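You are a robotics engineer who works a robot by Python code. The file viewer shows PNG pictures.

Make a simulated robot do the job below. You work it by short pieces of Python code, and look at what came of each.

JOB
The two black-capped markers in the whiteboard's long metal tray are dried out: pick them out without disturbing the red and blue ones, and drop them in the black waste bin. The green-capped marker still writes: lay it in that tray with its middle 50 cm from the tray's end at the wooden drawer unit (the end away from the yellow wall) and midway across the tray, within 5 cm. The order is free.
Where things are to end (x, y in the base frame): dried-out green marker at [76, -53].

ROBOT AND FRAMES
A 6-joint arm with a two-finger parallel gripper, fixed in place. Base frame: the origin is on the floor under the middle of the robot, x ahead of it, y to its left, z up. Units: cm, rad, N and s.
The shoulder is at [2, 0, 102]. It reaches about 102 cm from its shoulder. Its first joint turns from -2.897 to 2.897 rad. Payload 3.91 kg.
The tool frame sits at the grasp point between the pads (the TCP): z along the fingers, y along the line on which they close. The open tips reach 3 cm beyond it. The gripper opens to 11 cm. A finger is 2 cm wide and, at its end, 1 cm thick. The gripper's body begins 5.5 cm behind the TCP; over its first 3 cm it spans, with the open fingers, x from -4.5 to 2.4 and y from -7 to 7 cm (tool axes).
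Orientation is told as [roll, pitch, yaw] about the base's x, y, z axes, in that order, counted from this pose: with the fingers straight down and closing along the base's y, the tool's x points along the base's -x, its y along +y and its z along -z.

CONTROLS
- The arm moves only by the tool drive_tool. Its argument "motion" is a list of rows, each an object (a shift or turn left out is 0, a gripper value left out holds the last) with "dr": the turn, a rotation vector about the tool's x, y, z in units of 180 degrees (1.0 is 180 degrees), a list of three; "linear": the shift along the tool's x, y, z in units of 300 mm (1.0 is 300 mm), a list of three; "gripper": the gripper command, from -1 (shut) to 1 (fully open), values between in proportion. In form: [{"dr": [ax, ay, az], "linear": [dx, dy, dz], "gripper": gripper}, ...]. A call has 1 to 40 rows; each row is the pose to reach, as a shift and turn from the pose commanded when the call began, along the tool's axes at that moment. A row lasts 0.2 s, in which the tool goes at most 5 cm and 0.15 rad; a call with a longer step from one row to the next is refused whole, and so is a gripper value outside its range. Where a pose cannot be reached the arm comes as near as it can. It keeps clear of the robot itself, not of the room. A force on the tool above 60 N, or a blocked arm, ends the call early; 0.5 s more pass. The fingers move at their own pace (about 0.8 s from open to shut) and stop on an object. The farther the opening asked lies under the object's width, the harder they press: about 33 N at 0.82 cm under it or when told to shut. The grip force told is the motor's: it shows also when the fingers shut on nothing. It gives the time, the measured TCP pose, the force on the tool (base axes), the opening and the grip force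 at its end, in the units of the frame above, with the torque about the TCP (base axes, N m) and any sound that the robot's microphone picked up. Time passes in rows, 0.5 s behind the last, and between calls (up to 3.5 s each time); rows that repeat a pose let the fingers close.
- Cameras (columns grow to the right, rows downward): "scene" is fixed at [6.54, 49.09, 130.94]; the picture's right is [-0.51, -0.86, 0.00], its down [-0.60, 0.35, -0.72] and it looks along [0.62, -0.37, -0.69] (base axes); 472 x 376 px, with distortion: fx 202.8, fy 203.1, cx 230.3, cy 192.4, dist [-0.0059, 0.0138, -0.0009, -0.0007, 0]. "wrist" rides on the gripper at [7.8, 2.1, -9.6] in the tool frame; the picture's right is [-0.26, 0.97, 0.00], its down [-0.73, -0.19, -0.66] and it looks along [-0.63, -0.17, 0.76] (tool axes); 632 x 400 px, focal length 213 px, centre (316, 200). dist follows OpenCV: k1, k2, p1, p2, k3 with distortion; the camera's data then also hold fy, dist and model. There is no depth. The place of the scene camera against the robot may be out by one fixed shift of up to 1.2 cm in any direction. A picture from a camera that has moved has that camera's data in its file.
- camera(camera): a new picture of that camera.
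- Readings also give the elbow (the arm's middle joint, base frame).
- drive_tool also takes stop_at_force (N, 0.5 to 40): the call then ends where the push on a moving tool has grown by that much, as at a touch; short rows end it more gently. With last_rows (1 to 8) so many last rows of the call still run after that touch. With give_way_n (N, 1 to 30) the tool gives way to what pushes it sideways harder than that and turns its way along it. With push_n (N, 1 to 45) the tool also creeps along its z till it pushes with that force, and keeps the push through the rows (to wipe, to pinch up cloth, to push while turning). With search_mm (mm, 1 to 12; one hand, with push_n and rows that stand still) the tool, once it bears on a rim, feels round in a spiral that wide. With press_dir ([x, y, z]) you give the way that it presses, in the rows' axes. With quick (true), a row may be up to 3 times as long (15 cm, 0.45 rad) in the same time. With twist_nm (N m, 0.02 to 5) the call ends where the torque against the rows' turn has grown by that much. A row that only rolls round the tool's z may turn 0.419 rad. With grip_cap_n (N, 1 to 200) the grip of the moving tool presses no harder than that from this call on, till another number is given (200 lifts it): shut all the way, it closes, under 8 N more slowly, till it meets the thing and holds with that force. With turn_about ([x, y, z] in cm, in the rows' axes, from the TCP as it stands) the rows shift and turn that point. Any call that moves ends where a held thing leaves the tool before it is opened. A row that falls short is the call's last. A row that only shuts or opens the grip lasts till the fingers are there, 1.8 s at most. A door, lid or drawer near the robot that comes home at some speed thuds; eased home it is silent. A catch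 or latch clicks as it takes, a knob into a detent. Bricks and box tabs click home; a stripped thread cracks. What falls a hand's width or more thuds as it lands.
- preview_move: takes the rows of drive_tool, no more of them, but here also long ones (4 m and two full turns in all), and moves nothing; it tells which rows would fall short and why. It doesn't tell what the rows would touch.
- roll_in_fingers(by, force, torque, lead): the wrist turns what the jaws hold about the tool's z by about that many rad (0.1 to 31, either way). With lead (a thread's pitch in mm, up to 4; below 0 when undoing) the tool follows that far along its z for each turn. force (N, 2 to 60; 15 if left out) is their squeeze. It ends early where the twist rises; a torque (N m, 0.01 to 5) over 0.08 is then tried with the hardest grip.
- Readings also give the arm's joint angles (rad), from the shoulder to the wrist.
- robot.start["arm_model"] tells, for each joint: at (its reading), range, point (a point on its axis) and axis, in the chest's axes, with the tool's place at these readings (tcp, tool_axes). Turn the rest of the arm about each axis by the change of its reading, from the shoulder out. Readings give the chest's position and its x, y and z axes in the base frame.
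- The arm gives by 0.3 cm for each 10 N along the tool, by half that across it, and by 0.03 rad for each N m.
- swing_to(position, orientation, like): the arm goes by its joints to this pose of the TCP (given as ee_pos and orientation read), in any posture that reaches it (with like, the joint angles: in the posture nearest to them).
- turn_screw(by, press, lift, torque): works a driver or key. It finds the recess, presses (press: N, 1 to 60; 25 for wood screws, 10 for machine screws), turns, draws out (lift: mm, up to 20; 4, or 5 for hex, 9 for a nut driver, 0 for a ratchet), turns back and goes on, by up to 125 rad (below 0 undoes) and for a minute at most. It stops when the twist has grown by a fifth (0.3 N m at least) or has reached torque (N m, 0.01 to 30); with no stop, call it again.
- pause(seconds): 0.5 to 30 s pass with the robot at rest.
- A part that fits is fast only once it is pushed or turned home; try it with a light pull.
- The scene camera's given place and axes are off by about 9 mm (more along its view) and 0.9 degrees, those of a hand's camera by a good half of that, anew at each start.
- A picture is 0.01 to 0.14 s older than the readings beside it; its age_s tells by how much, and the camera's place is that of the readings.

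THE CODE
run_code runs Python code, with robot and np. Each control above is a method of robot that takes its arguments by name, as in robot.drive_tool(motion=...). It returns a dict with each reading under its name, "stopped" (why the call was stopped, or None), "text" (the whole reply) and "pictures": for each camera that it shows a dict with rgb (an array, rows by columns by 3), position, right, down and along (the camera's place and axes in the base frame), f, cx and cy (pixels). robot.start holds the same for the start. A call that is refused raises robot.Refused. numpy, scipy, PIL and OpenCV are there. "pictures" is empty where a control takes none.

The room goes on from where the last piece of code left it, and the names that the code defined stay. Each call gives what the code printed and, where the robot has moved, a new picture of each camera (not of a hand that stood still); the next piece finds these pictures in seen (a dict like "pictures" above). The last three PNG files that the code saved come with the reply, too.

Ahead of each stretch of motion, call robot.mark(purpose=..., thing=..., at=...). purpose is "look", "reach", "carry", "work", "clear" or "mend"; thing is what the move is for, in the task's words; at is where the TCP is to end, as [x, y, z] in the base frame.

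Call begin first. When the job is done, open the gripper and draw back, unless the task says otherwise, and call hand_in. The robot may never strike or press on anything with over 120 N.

Request:
begin()

```text
The code runs in /workdir/runs/start0.
time: 0.0
ee_pos: [36.42, -30.81, 96.38]
orientation: [0.0, 0.0, 0.0]
ft_force: [0.0, -0.3, 0.1]
moment: [-0.01, -0.01, -0.03]
width: 11.01
grasp_force: 0.1
joint angles: [0.731, 0.422, 0.0, 1.735, 0.0, 0.984, -0.731]
elbow: [12.86, -9.65, 141.43]
chest position: [-0.03, 0.04, 102.01]
chest axes: [[1.0, 0.0, 0.0], [0.0, 1.0, 0.0], [0.0, 0.0, 1.0]]
at 0 s; pictures: scene, wrist
```

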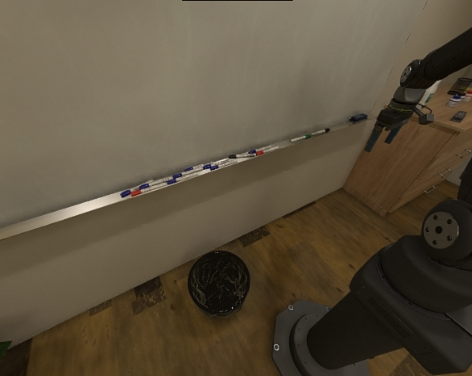

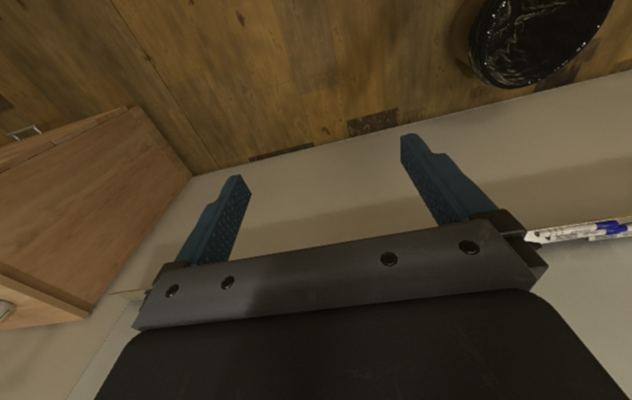

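```python
import cv2, json
from PIL import Image
S=robot.start
print(S.keys())
for k,v in S.items():
    if k not in('pictures',): print(k,v)
for c,p in S['pictures'].items():
    print(c,{k:v for k,v in p.items() if k!='rgb'})
def crop(p,x0,y0,x1,y1,s,name):
    im=Image.fromarray(np.array(p['rgb']).astype(np.uint8)).crop((x0,y0,x1,y1))
    im=im.resize((int(im.width*s),int(im.height*s)),Image.LANCZOS); im.save(name)
sc=S['pictures']['scene']
crop(sc,0,0,472,376,3,'a.png')
crop(sc,110,130,290,210,8,'b.png')
crop(sc,260,90,400,160,10,'c.png')
```

```text
dict_keys(['stopped', 'text', 'time', 'ee_pos', 'orientation', 'ft_force', 'moment', 'width', 'grasp_force', 'joint angles', 'elbow', 'chest position', 'chest axes', 'pictures', 'arm_model'])
stopped None
text time: 0.0
ee_pos: [36.42, -30.81, 96.38]
orientation: [0.0, 0.0, 0.0]
ft_force: [0.0, -0.3, 0.1]
moment: [-0.01, -0.01, -0.03]
width: 11.01
grasp_force: 0.1
joint angles: [0.731, 0.422, 0.0, 1.735, 0.0, 0.984, -0.731]
elbow: [12.86, -9.65, 141.43]
chest position: [-0.03, 0.04, 102.01]
chest axes: [[1.0, 0.0, 0.0], [0.0, 1.0, 0.0], [0.0, 0.0, 1.0]]
time 0.0
ee_pos [36.42, -30.81, 96.38]
orientation [0.0, 0.0, 0.0]
ft_force [0.0, -0.3, 0.1]
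moment [-0.01, -0.01, -0.03]
width 11.01
grasp_force 0.1
joint angles [0.731, 0.422, 0.0, 1.735, 0.0, 0.984, -0.731]
elbow [12.86, -9.65, 141.43]
chest position [-0.03, 0.04, 102.01]
chest axes [[1.0, 0.0, 0.0], [0.0, 1.0, 0.0], [0.0, 0.0, 1.0]]
arm_model {'at': [0.73164, 0.42272, 0.0, 1.73486, -0.00017, 0.98402, -0.73164], 'range': [[-2.86234, 2.86234], [-1.46608, 2.05949], [0.0, 0.0], [0.03491, 2.6529], [-2.86234, 2.86234], [-2.00713, 2.00713], [-3.00197, 3.00197]], 'point': [[2.0, 0.0, -17.0], [2.0, 0.0, 0.0], [5.85, -3.45, 11.49], [12.78, -9.68, 39.53], [19.48, -15.7, 29.95], [36.33, -30.83, 14.89], [36.33, -30.83, 7.89]], 'axis': [[0.0, 0.0, -1.0], [0.6681, 0.744, 0.0], [0.0, 0.0, 0.0], [0.6681, 0.744, 0.0], [0.6196, -0.5564, -0.5537], [0.6681, 0.7441, -0.0001], [-0.0001, -0.0001, -1.0]], 'slides': [False, False, False, False, False, False, False], 'tcp': [36.33, -30.83, -5.61], 'tool_axes': [[-1.0, 0.0, 0.0001], [0.0, 1.0, -0.0001], [-0.0001, -0.0001, -1.0]]}
scene {'position': array([  6.54,  49.09, 130.94]), 'right': array([-0.5064, -0.8623,  0.    ]), 'down': array([-0.5976,  0.3509, -0.7209]), 'along': array([ 0.6217, -0.3651, -0.693 ]), 'f': 202.8, 'cx': 230.3, 'cy': 192.4, 'fy': 203.1, 'dist': array([-0.0059,  0.0138, -0.0009, -0.0007,  0.    ]), 'model': 'radial', 'age_s': 0.087}
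wrist {'position': array([ 28.56, -28.76, 105.97]), 'right': array([ 2.597e-01,  9.657e-01, -8.000e-04]), 'down': array([ 0.7293, -0.1955,  0.6556]), 'along': array([ 0.633 , -0.1709, -0.7551]), 'f': 212.7, 'cx': 316.0, 'cy': 200.0, 'age_s': 0.044}
at 0 s; pictures: a.png, b.png, c.png
```

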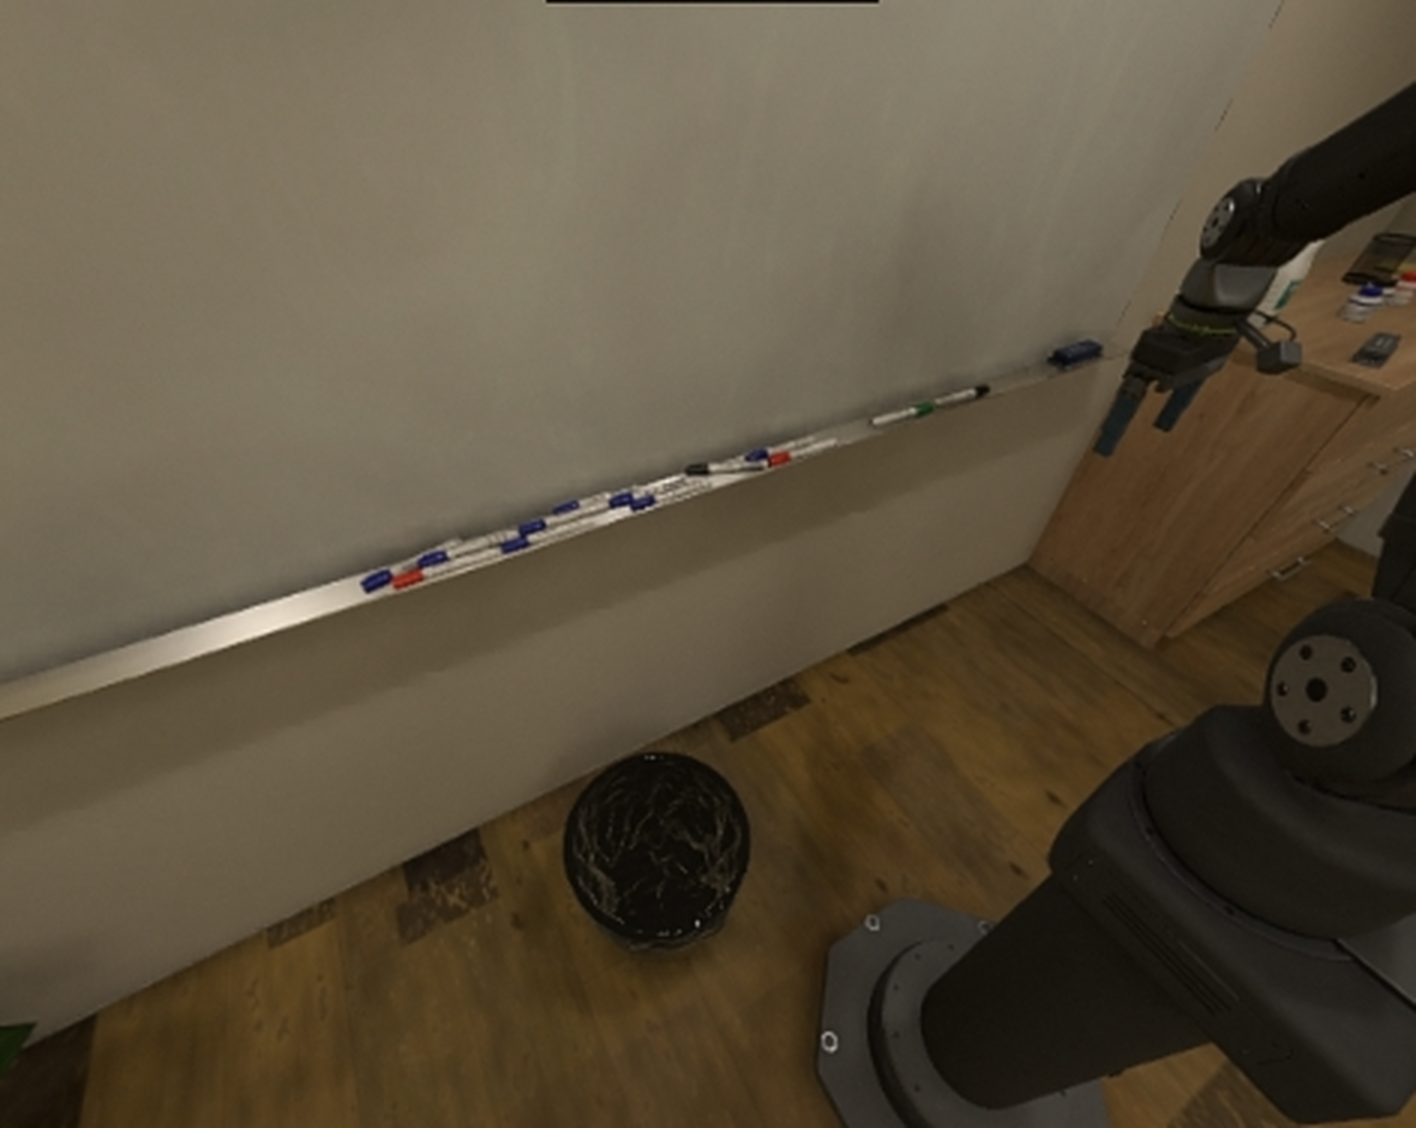

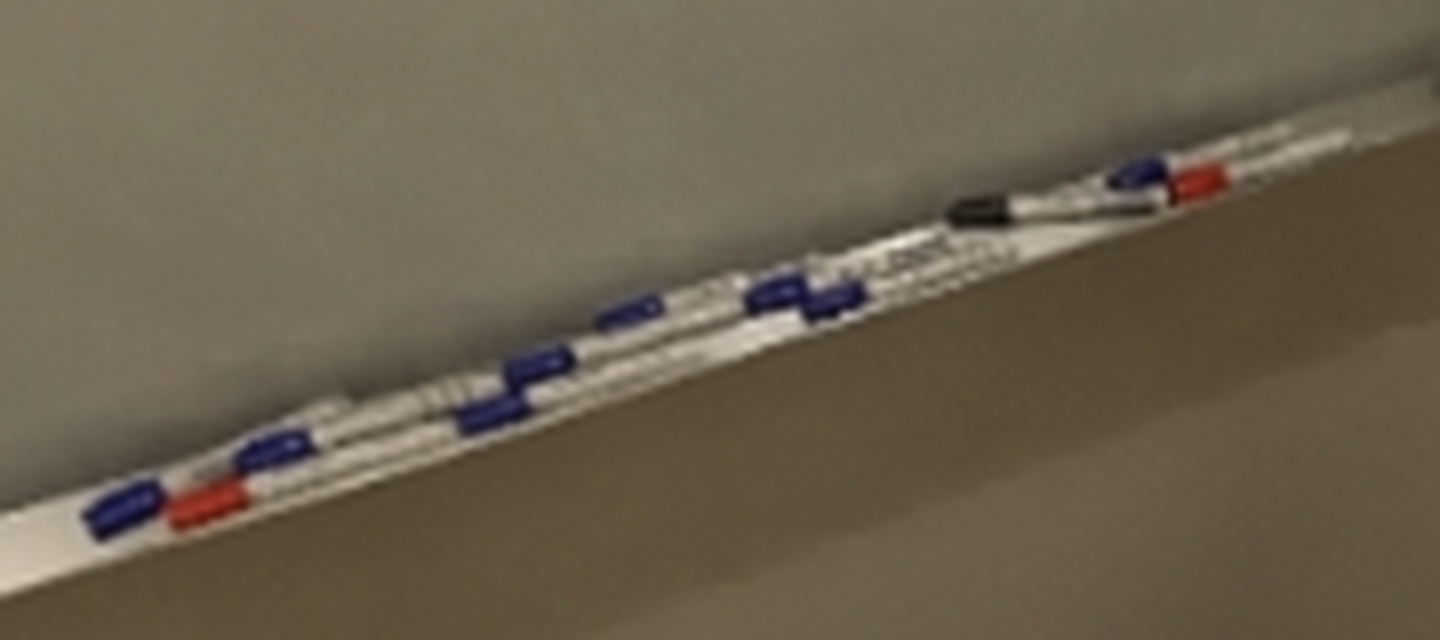

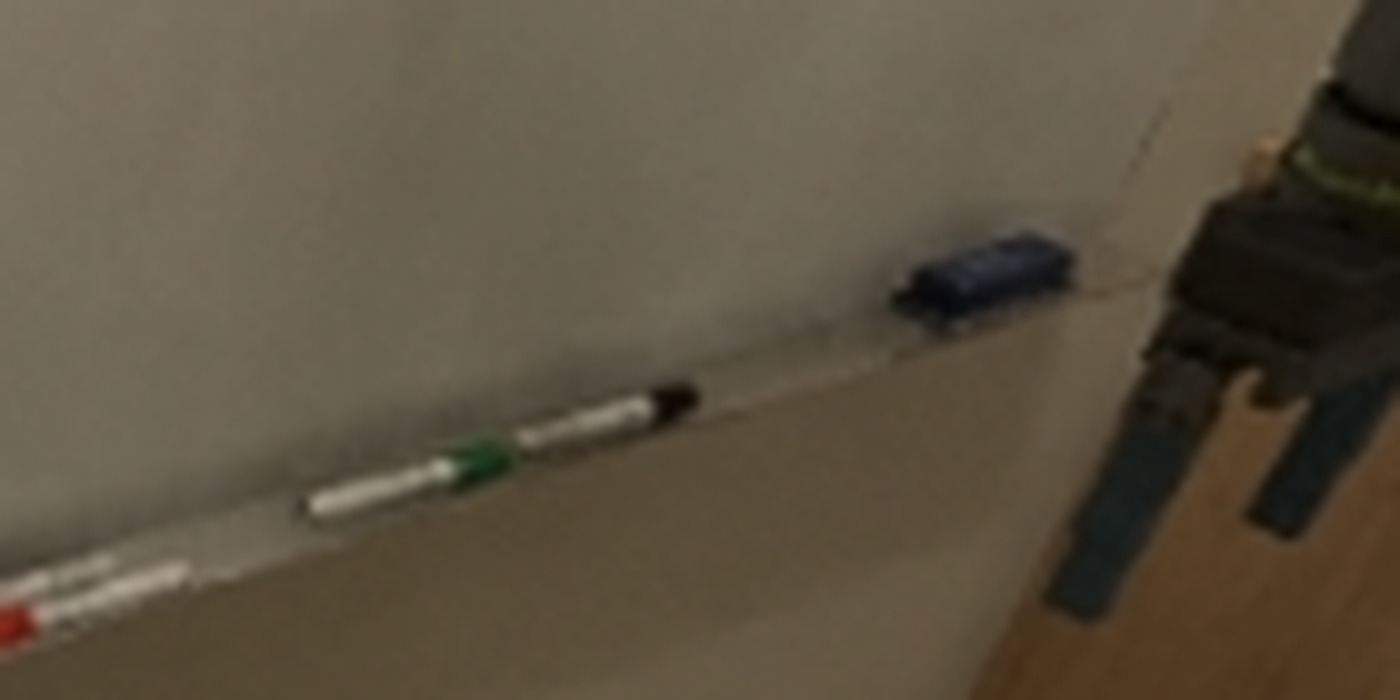

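```python
from scipy.spatial.transform import Rotation as Rot
np.set_printoptions(precision=2,suppress=True)
def KD(p):
    K=np.array([[p['f'],0,p['cx']],[0,p.get('fy',p['f']),p['cy']],[0,0,1.]])
    return K,np.array(p.get('dist',np.zeros(5)),float)
def CR(p): return np.array([p['right'],p['down'],p['along']],float).T
def ray(p,u,v):
    K,D=KD(p)
    n=cv2.undistortPoints(np.array([[[u,v]]],float),K,D)[0,0]
    d=CR(p)@np.array([n[0],n[1],1]); return np.array(p['position'],float),d/np.linalg.norm(d)
def hit(p,u,v,z=0,ax=2):
    o,d=ray(p,u,v); return o+d*(z-o[ax])/d[ax]
def proj(p,X):
    K,D=KD(p); X=np.atleast_2d(np.array(X,float))
    c=(X-p['position'])@CR(p)
    return cv2.projectPoints(c,np.zeros(3),np.zeros(3),K,D)[0][:,0]
def tri(*obs):
    A=np.zeros((3,3));b=np.zeros(3);rs=[ray(*o) for o in obs]
    for o,d in rs:
        M=np.eye(3)-np.outer(d,d);A+=M;b+=M@o
    X=np.linalg.solve(A,b)
    return X,[round(float(np.linalg.norm(np.cross(X-o,d))),2) for o,d in rs]
w0=S['pictures']['wrist']; sc0=sc
print('wall/floor scene')
for u,v in [(40/3,1040/3),(300/3,912/3),(480/3,828/3),(790/3,678/3),(1030/3,565/3)]: print(hit(sc,u,v))
print('wrist')
for u,v in [(193,176),(250,163),(350,138),(480,105),(630,70)]: print(hit(w0,u,v))
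crop(w0,0,0,632,400,2.5,'a.png')
crop(w0,512,200,632,260,12,'b.png')
crop(w0,70,260,170,340,10,'c.png')
```

```text
wall/floor scene
[ 81.86 133.6    0.  ]
[80.89 94.75  0.  ]
[79.4  59.47  0.  ]
[ 77.48 -23.05   0.  ]
[  74.21 -115.55    0.  ]
wrist
[  79.78 -119.21    0.  ]
[ 80.46 -82.     0.  ]
[ 80.29 -24.23   0.  ]
[79.85 38.05  0.  ]
[80.83 97.11  0.  ]
at 0 s; pictures: a.png, b.png, c.png
```

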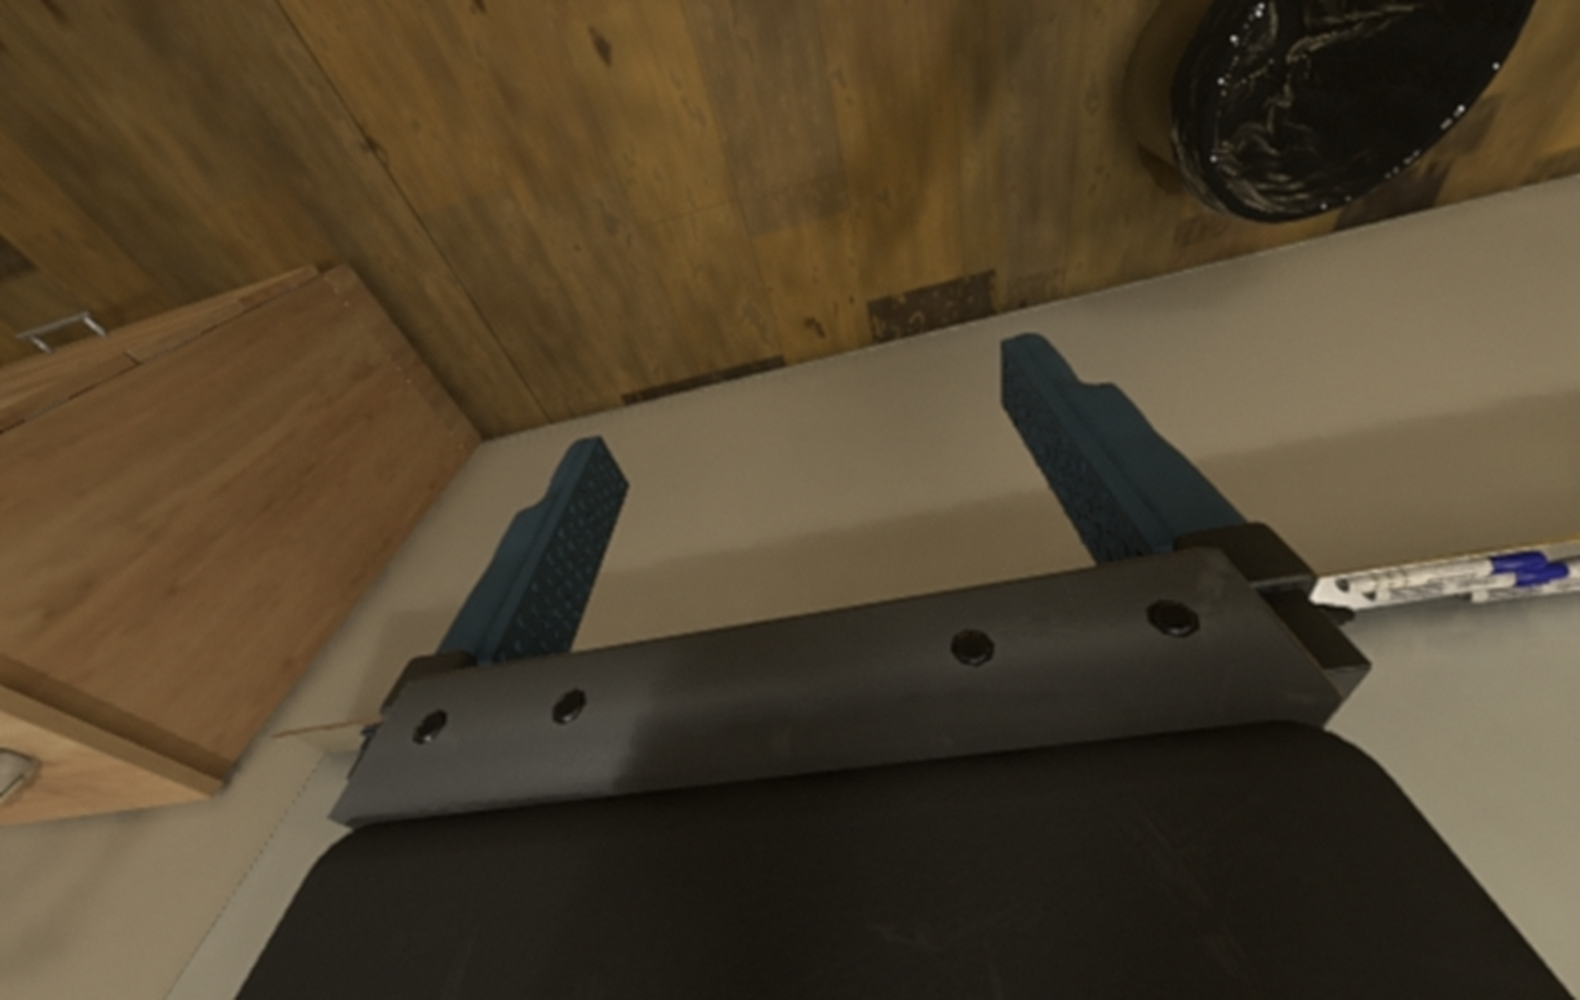

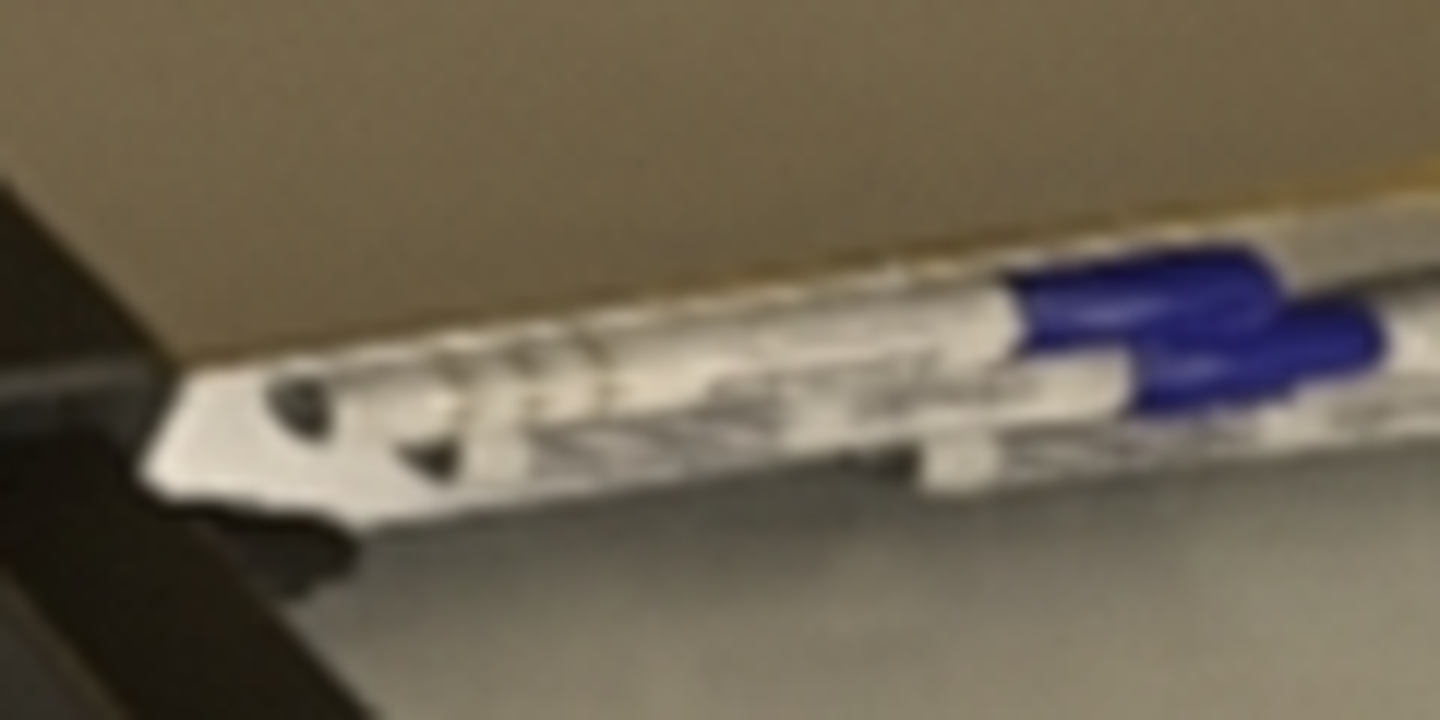

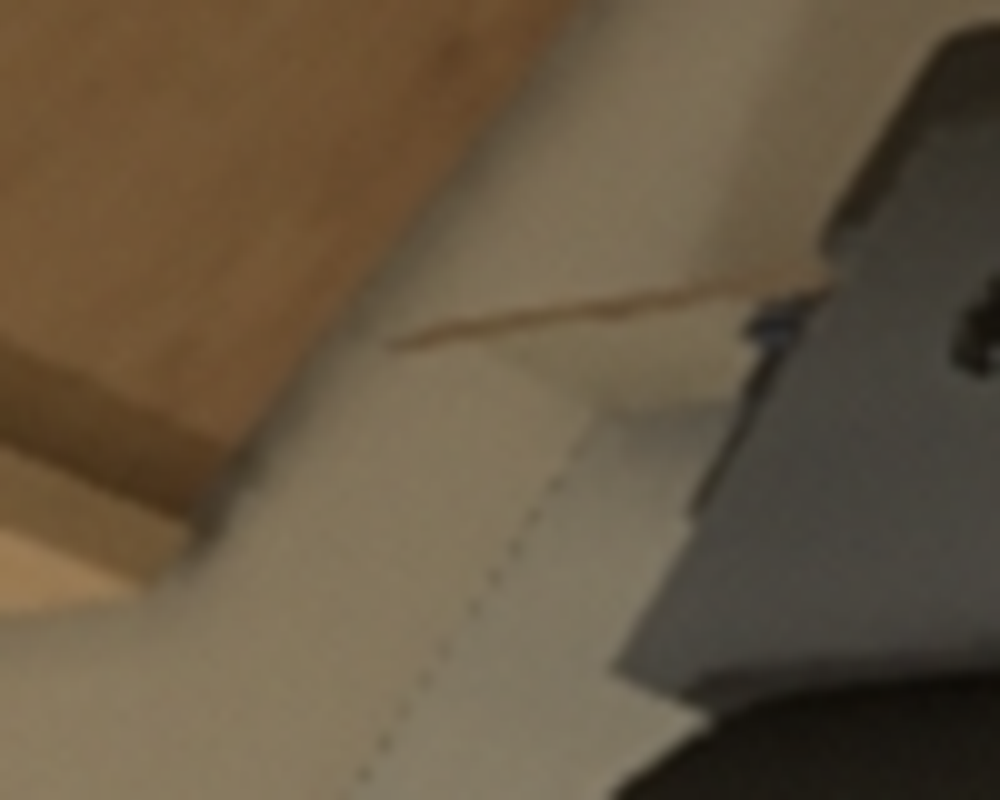

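```python
print('tray end wrist: front',hit(w0,70+39,260+34.8,72,0),hit(w0,70+39,260+34.8,71,0),'back',hit(w0,70+60,260+41,79.5,0))
print('tray front wrist right',hit(w0,512+200/12,200+365/12,72,0),hit(w0,512+1400/12,200+185/12,72,0), 'back',hit(w0,512+400/12,200+522/12,79.5,0))
pts={'g_tail':(290.5,140.7),'g_cap':(311,135.5),'b2_tail':(312,134),'b2_cap':(329.8,129.7),'b1_cap':(110+950/8,130+213/8),'b1_tail':(110+1160/8,130+200/8),'eraser':(358,118)}
for k,(u,v) in pts.items(): print(k,hit(sc,u,v,76,0),hit(sc,u,v,74,0))
print(tri((sc,110+835/8,130+300/8),(w0,512+1150/12,200+300/12)))
print(tri((sc,110+778/8,130+293/8),(w0,512+1260/12,200+360/12)))
print(tri((sc,110+950/8,130+213/8),(w0,512+355/12,200+550/12)))
print('floor pts')
for a,b in [((1030/3,565/3),(483/2.5,439/2.5)),((1150/3,645/3),(345/2.5,265/2.5)),((733/3,741/3),(995/2.5,270/2.5)),((811/3,700/3),(868/2.5,302/2.5))]:
    print(hit(sc,*a),hit(w0,*b),tri((sc,*a),(w0,*b)))
crop(sc,170,235,270,335,10,'a.png')
crop(w0,440,0,632,110,7,'b.png')
```

```text
tray end wrist: front [  72.   -102.54   77.51] [  71.   -100.84   78.16] back [  79.5  -103.81   75.96]
tray front wrist right [72.    4.65 77.12] [72.   21.47 77.13] back [79.5  11.06 76.15]
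g_tail [ 76.   -30.09  74.17] [ 74.   -27.81  75.8 ]
g_cap [ 76.   -46.33  72.87] [ 74.   -43.58  74.54]
b2_tail [ 76.   -46.83  73.69] [ 74.   -44.07  75.33]
b2_cap [ 76.   -62.68  72.3 ] [ 74.   -59.46  73.99]
b1_cap [76.    9.14 77.14] [74.   10.29 78.69]
b1_tail [76.   -6.35 72.86] [74.   -4.75 74.53]
eraser [ 76.   -89.    73.73] [ 74.   -85.02  75.37]
(array([72.95, 18.44, 77.14]), [0.67, 0.67])
(array([75.02, 20.92, 77.24]), [0.68, 0.68])
(array([77.15,  8.62, 77.13]), [0.71, 0.71])
floor pts
[  74.21 -115.55    0.  ] [  79.56 -118.92   -0.  ] (array([  79.23, -122.32,   -4.66]), [2.33, 2.33])
[  35.75 -116.27    0.  ] [  38.04 -119.35   -0.  ] (array([  38.29, -127.34,   -9.02]), [0.6, 0.6])
[69.39  0.31  0.  ] [71.16  0.41  0.  ] (array([70.32,  0.25, -0.09]), [0.81, 0.81])
[ 69.16 -23.48   0.  ] [ 70.93 -24.14   0.  ] (array([ 70.57, -24.2 ,  -1.17]), [0.77, 0.77])
at 0 s; pictures: a.png, b.png
```

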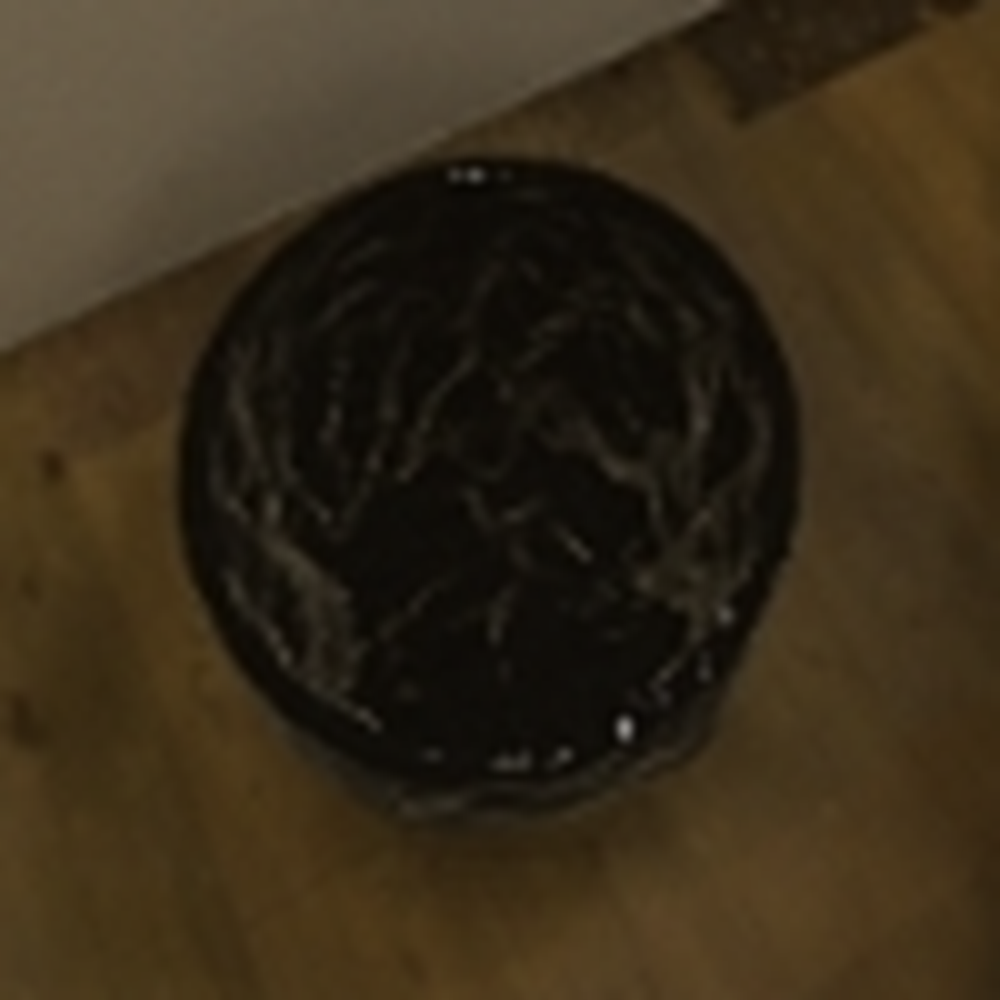

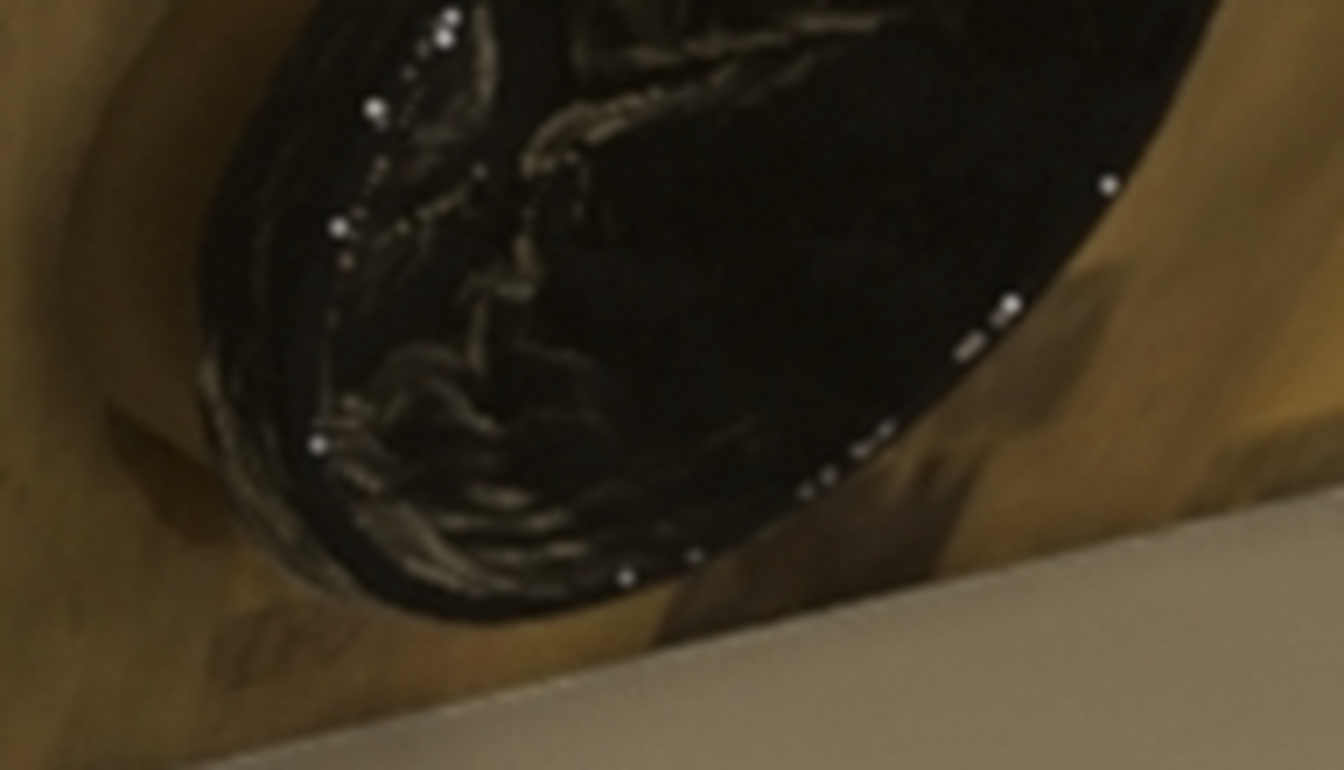

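```python
from scipy.optimize import least_squares
def adj(p,x):
    q=dict(p); R=Rot.from_rotvec(x[:3]).as_matrix()@CR(p)
    q['right'],q['down'],q['along']=R.T; q['position']=np.array(p['position'])+x[3:6]; return q
pairs=[((1030/3,565/3),(483/2.5,439/2.5)),((1150/3,645/3),(345/2.5,265/2.5)),((733/3,741/3),(995/2.5,270/2.5)),((811/3,700/3),(868/2.5,302/2.5))]
mp=[((110+835/8,130+300/8),(512+1150/12,200+300/12)),((110+778/8,130+293/8),(512+1260/12,200+360/12)),((110+950/8,130+213/8),(512+355/12,200+550/12)),((260+116,90+27.5),(109,294.8))]
h=lambda a:(a[0]-.5,a[1]-.5)
def res(x):
    q=adj(sc0,x);r=[]
    for a,b in pairs: r+=list(proj(q,hit(w0,*b))[0]-np.array(h(a)))
    for a,b in mp:
        X,_=tri((q,*h(a)),(w0,*b)); r+=list(2*(proj(q,X)[0]-np.array(h(a))))
    for u,v in [(40/3,1040/3),(300/3,912/3),(480/3,828/3),(790/3,678/3)]: r.append(hit(q,u-.5,v-.5)[0]-80.2)
    r+=list(x[:3]/0.015)+list(x[3:]/0.8)
    return r
o=least_squares(res,np.zeros(6)); print(o.x*[57.3,57.3,57.3,1,1,1],o.fun); scx=o.x
sq=adj(sc0,scx)
for k,(u,v) in pts.items(): print(k,hit(sq,u-.5,v-.5,77),hit(sq,u-.5,v-.5,78))
for a,b in mp: print(tri((sq,*h(a)),(w0,*b)))
rs=[(170+a/10-.5,235+b/10-.5) for a,b in [(490,155),(300,222),(180,480),(240,665),(500,785),(740,650),(803,460),(700,240)]]
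rw=[(440+a/7,b/7) for a,b in [(1220,10),(1120,200),(900,440),(700,570),(480,622),(360,580),(295,450),(320,220)]]
def rb(x):
    return [np.linalg.norm(hit(sq,*a,x[2])[:2]-x[:2])-x[3] for a in rs]+[np.linalg.norm(hit(w0,*a,x[2])[:2]-x[:2])-x[3] for a in rw]
o=least_squares(rb,[50,30,30,14]);print(o.x,o.fun)
```

```text
[-0.83 -0.09  0.87 -0.48  0.99  0.85] [-1.14 -0.01  0.25  1.83 -0.61  0.36  0.12  0.75 -0.02 -0.1  -0.05 -0.25
  0.03  0.2   1.15 -2.19  0.33  0.33 -0.29 -0.17 -0.97 -0.1   1.02 -0.61
  1.24  1.06]
g_tail [ 76.43 -27.95  77.  ] [ 75.15 -26.52  78.  ]
g_cap [ 75.38 -42.28  77.  ] [ 74.12 -40.6   78.  ]
b2_tail [ 76.41 -44.13  77.  ] [ 75.13 -42.41  78.  ]
b2_cap [ 75.25 -57.56  77.  ] [ 73.99 -55.59  78.  ]
b1_cap [78.91  9.17 77.  ] [77.58  9.92 78.  ]
b1_tail [74.   -2.87 77.  ] [72.76 -1.9  78.  ]
eraser [ 77.97 -87.38  77.  ] [ 76.66 -84.87  78.  ]
(array([74.18, 19.25, 77.13]), [0.02, 0.02])
(array([76.29, 21.8 , 77.2 ]), [0.05, 0.05])
(array([78.62,  9.32, 77.15]), [0.05, 0.05])
(array([  82.47, -120.24,   69.83]), [0.79, 0.79])
[47.48 32.04 29.51 15.75] [ 0.2   0.32 -0.19 -0.09  0.14  0.1   0.08 -0.34 -0.17  0.04  0.04  0.02
 -0.04 -0.05 -0.18  0.13]
at 0 s; pictures: none, as the robot has not moved
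```

```python
R0=np.diag([-1.,1,-1])
def Rof(o): return Rot.from_euler('xyz',o).as_matrix()@R0
def toolcam(p,r):
    R=Rof(r['orientation']);t=np.array(r['ee_pos']);q=dict(p)
    q['position']=R.T@(p['position']-t)
    for k in('right','down','along'): q[k]=R.T@p[k]
    return q
wt=toolcam(w0,S); print({k:wt[k] for k in('position','right','down','along')})
def cropg(p,x0,y0,x1,y1,s,name,g=0.6):
    a=(255*(np.array(p['rgb'])/255.)**g).astype(np.uint8)
    im=Image.fromarray(a).crop((x0,y0,x1,y1)); im.resize((int(im.width*s),int(im.height*s)),Image.BICUBIC).save(name)
cropg(w0,380,120,570,310,6,'a.png');cropg(w0,110,160,280,350,6,'b.png');cropg(sc0,350,50,460,160,10,'c.png')
for n,(u,v),y in [('Rtip near',(401,136),5.5),('Rtip far',(401,162),5.5),('Ltip near',(240,175),-5.5),('Ltip far',(251.5,194),-5.5)]: print(n,hit(wt,u,v,y,1))
for x in (2.4,2.0,1.5):
  print(x)
  for n,(u,v) in [('rail R front',(487,219)),('rail R back',(536,280)),('rail L front',(163,272)),('rail L back',(132,327)),('body R',(525,290)),('body L',(140,333))]: print(n,hit(wt,u,v,x,0))
```

```text
{'position': array([ 7.86,  2.05, -9.59]), 'right': array([-0.26,  0.97,  0.  ]), 'down': array([-0.73, -0.2 , -0.66]), 'along': array([-0.63, -0.17,  0.76])}
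Rtip near [1.34 5.5  2.41]
Rtip far [-0.51  5.5   2.45]
Ltip near [ 0.9  -5.5   3.15]
Ltip far [-0.93 -5.5   3.15]
2.4
rail R front [ 2.4   5.59 -5.39]
rail R back [ 2.4   5.55 -7.23]
rail L front [ 2.4  -5.29 -5.39]
rail L back [ 2.4  -5.22 -7.24]
body R [ 2.4   5.22 -7.41]
body L [ 2.4  -4.77 -7.44]
2.0
rail R front [ 2.    5.85 -5.09]
rail R back [ 2.    5.81 -7.05]
rail L front [ 2.   -5.83 -5.09]
rail L back [ 2.   -5.75 -7.07]
body R [ 2.    5.45 -7.25]
body L [ 2.   -5.27 -7.28]
1.5
rail R front [ 1.5   6.17 -4.7 ]
rail R back [ 1.5   6.13 -6.84]
rail L front [ 1.5 -6.5 -4.7]
rail L back [ 1.5  -6.41 -6.85]
body R [ 1.5   5.74 -7.05]
body L [ 1.5  -5.9  -7.08]
at 0 s; pictures: a.png, b.png, c.png
```

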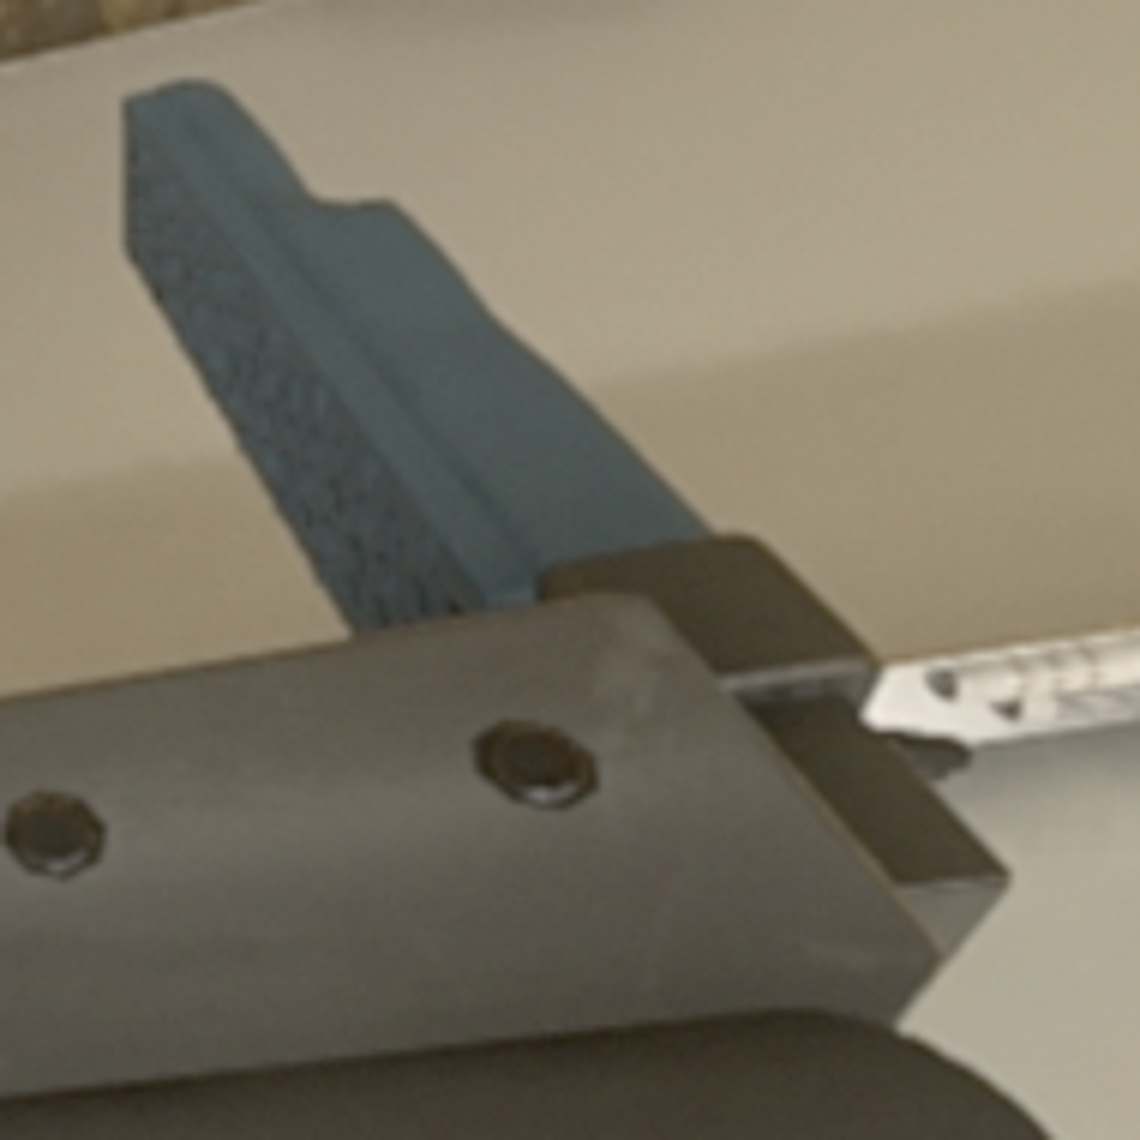

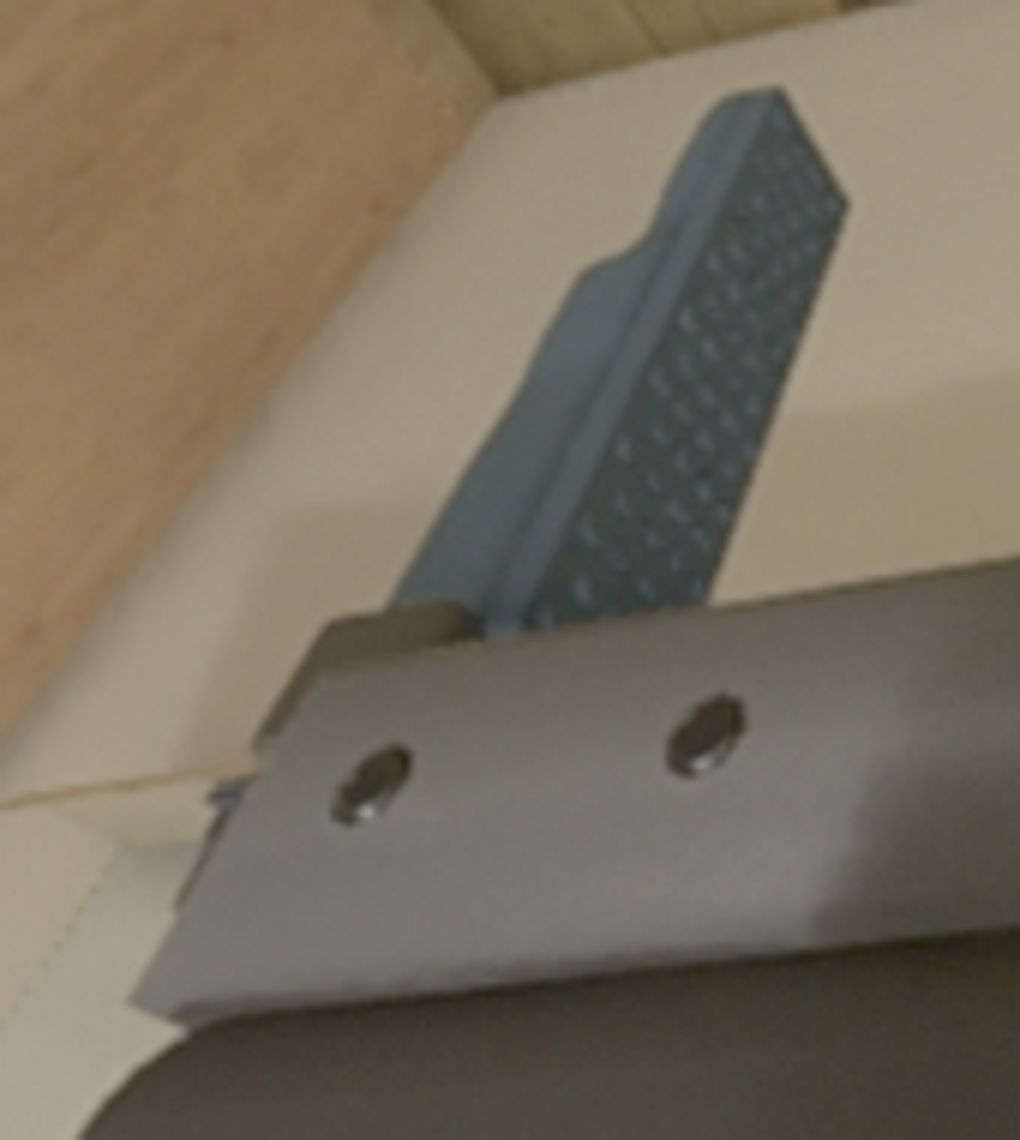

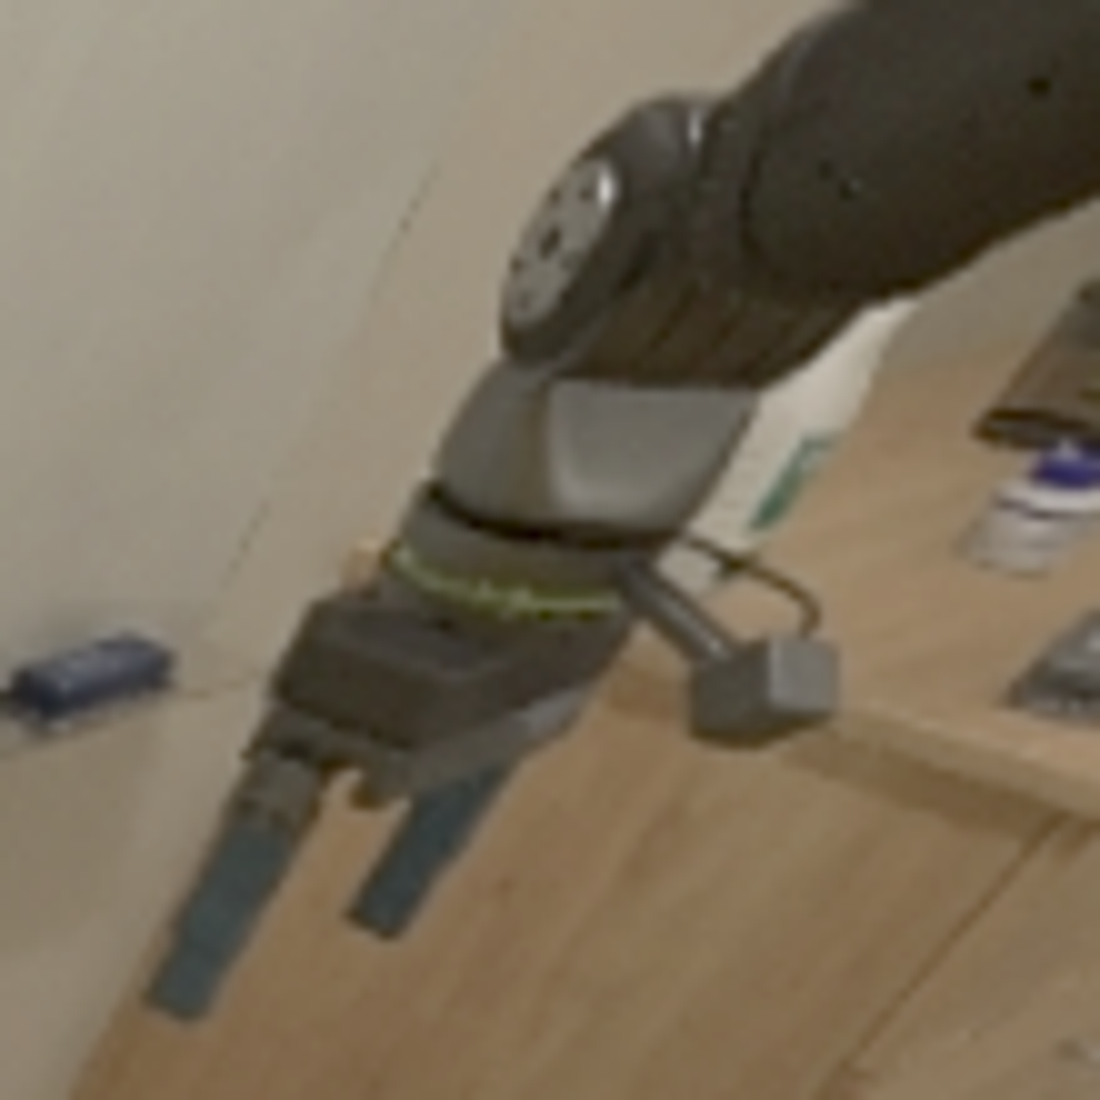

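```python
from scipy.spatial.transform import Slerp
from scipy.interpolate import PchipInterpolator
last=S; log=[]
def Rg(tilt,yaw=90,lean=0):
    return Rot.from_euler('y',-tilt,degrees=True).as_matrix()@Rot.from_euler('z',yaw,degrees=True).as_matrix()@R0@Rot.from_euler('y',lean,degrees=True).as_matrix()
gcur=11.0
def plan(wps,vmax=4.4,wmax=0.13,base=None,nmin=2):
    """wps: list of (pos,R,width or None) -> rows on one smooth path"""
    p0,Rb=base if base else (np.array(last['ee_pos']),Rof(last['orientation']))
    P=[p0];Rs=[Rb];G=[gcur]
    for p,R,g in wps: P.append(np.array(p,float));Rs.append(R);G.append(G[-1] if g is None else g)
    P=np.array(P);RR=Rot.from_matrix(np.array(Rs))
    seg=[max(np.linalg.norm(P[i+1]-P[i])/vmax,(RR[i].inv()*RR[i+1]).magnitude()/wmax,1e-3) for i in range(len(P)-1)]
    t=np.r_[0,np.cumsum(seg)];f=PchipInterpolator(t,P);sl=Slerp(t,RR)
    tt=np.linspace(0,t[-1],600);pp=f(tt);rr=sl(tt)
    c=np.r_[0,np.cumsum(np.maximum(np.linalg.norm(np.diff(pp,axis=0),axis=1)/vmax,(rr[:-1].inv()*rr[1:]).magnitude()/wmax)+1e-9)]
    n=nmin
    while True:
        v=np.array([min(1,(i+.7)/2.5,(n-i-.5)/3) for i in range(n)])
        if v.sum()>=c[-1]:break
        n+=1
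    ts=np.clip(np.interp(np.cumsum(v)/v.sum()*c[-1],c,tt),0,t[-1])
    rows=[];path=[]
    for s in ts:
        p=f(s);R=sl([s])[0].as_matrix();g=np.interp(s,t,G);path.append((p,R,g))
        rows.append({'dr':[float(a) for a in Rot.from_matrix(Rb.T@R).as_rotvec()/np.pi],'linear':[float(a) for a in Rb.T@(p-p0)/30],'gripper':float(np.clip(2*g/11-1,-1,1))})
    return rows,path
def show(r): print({k:r.get(k) for k in('stopped','time','ee_pos','orientation','ft_force','moment','width','grasp_force','joint angles')}); print([l for l in r['text'].split('\n') if l.split(':')[0] not in('time','ee_pos','orientation','ft_force','moment','width','grasp_force','joint angles','elbow','chest position','chest axes')])
def run(rows,path,**kw):
    global last,gcur
    r=robot.drive_tool(motion=rows,**kw);last=r;gcur=path[-1][2];log.append(r);show(r);return r
tgt=[70,-51,90]
rows,path=plan([(tgt,Rg(18),3.8)])
print(len(rows),robot.preview_move(motion=rows)['text'])
robot.mark(purpose='reach',thing='black-capped marker',at=tgt)
r=run(rows,path)
```

```text
15 every row is in reach
{'stopped': None, 'time': 3.5, 'ee_pos': [69.8, -51.23, 89.98], 'orientation': [-0.313, -0.003, 1.573], 'ft_force': [-0.5, 0.3, 0.0], 'moment': [0.01, -0.05, -0.01], 'width': 3.85, 'grasp_force': 0.1, 'joint angles': [0.695, 1.344, 0.0, 0.272, 0.209, 1.292, -2.302]}
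["joints allow a turn about the tool's z of: [5.236, -0.698]"]
at 3 s; pictures: scene, wrist
```

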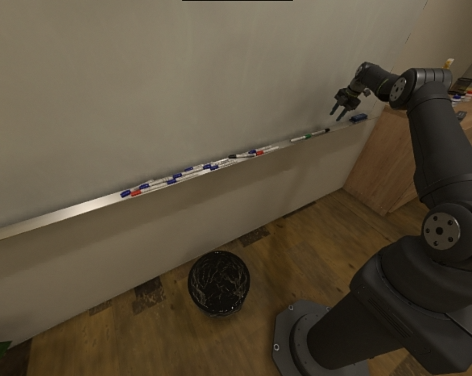

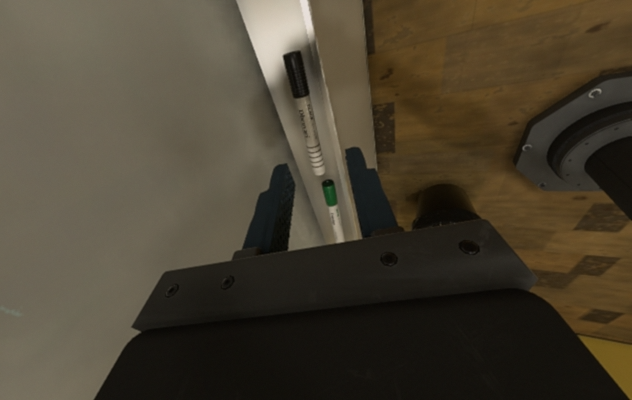

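```python
w1=seen['wrist'];s1=seen['scene'];r1=last
print({k:v for k,v in w1.items() if k!='rgb'}); print(toolcam(w1,r1)['position'])
cropg(w1,230,0,390,130,9,'a.png',0.9);cropg(w1,250,130,410,260,9,'b.png',0.8);cropg(s1,270,60,400,160,10,'c.png',0.8)
```

```text
{'position': array([ 64.97, -59.05,  98.42]), 'right': array([-0.92,  0.26, -0.3 ]), 'down': array([-0.02,  0.73,  0.69]), 'along': array([ 0.39,  0.64, -0.66]), 'f': 212.7, 'cx': 316.0, 'cy': 200.0, 'age_s': 0.045}
[ 7.78  2.01 -9.54]
at 3 s; pictures: a.png, b.png, c.png
```

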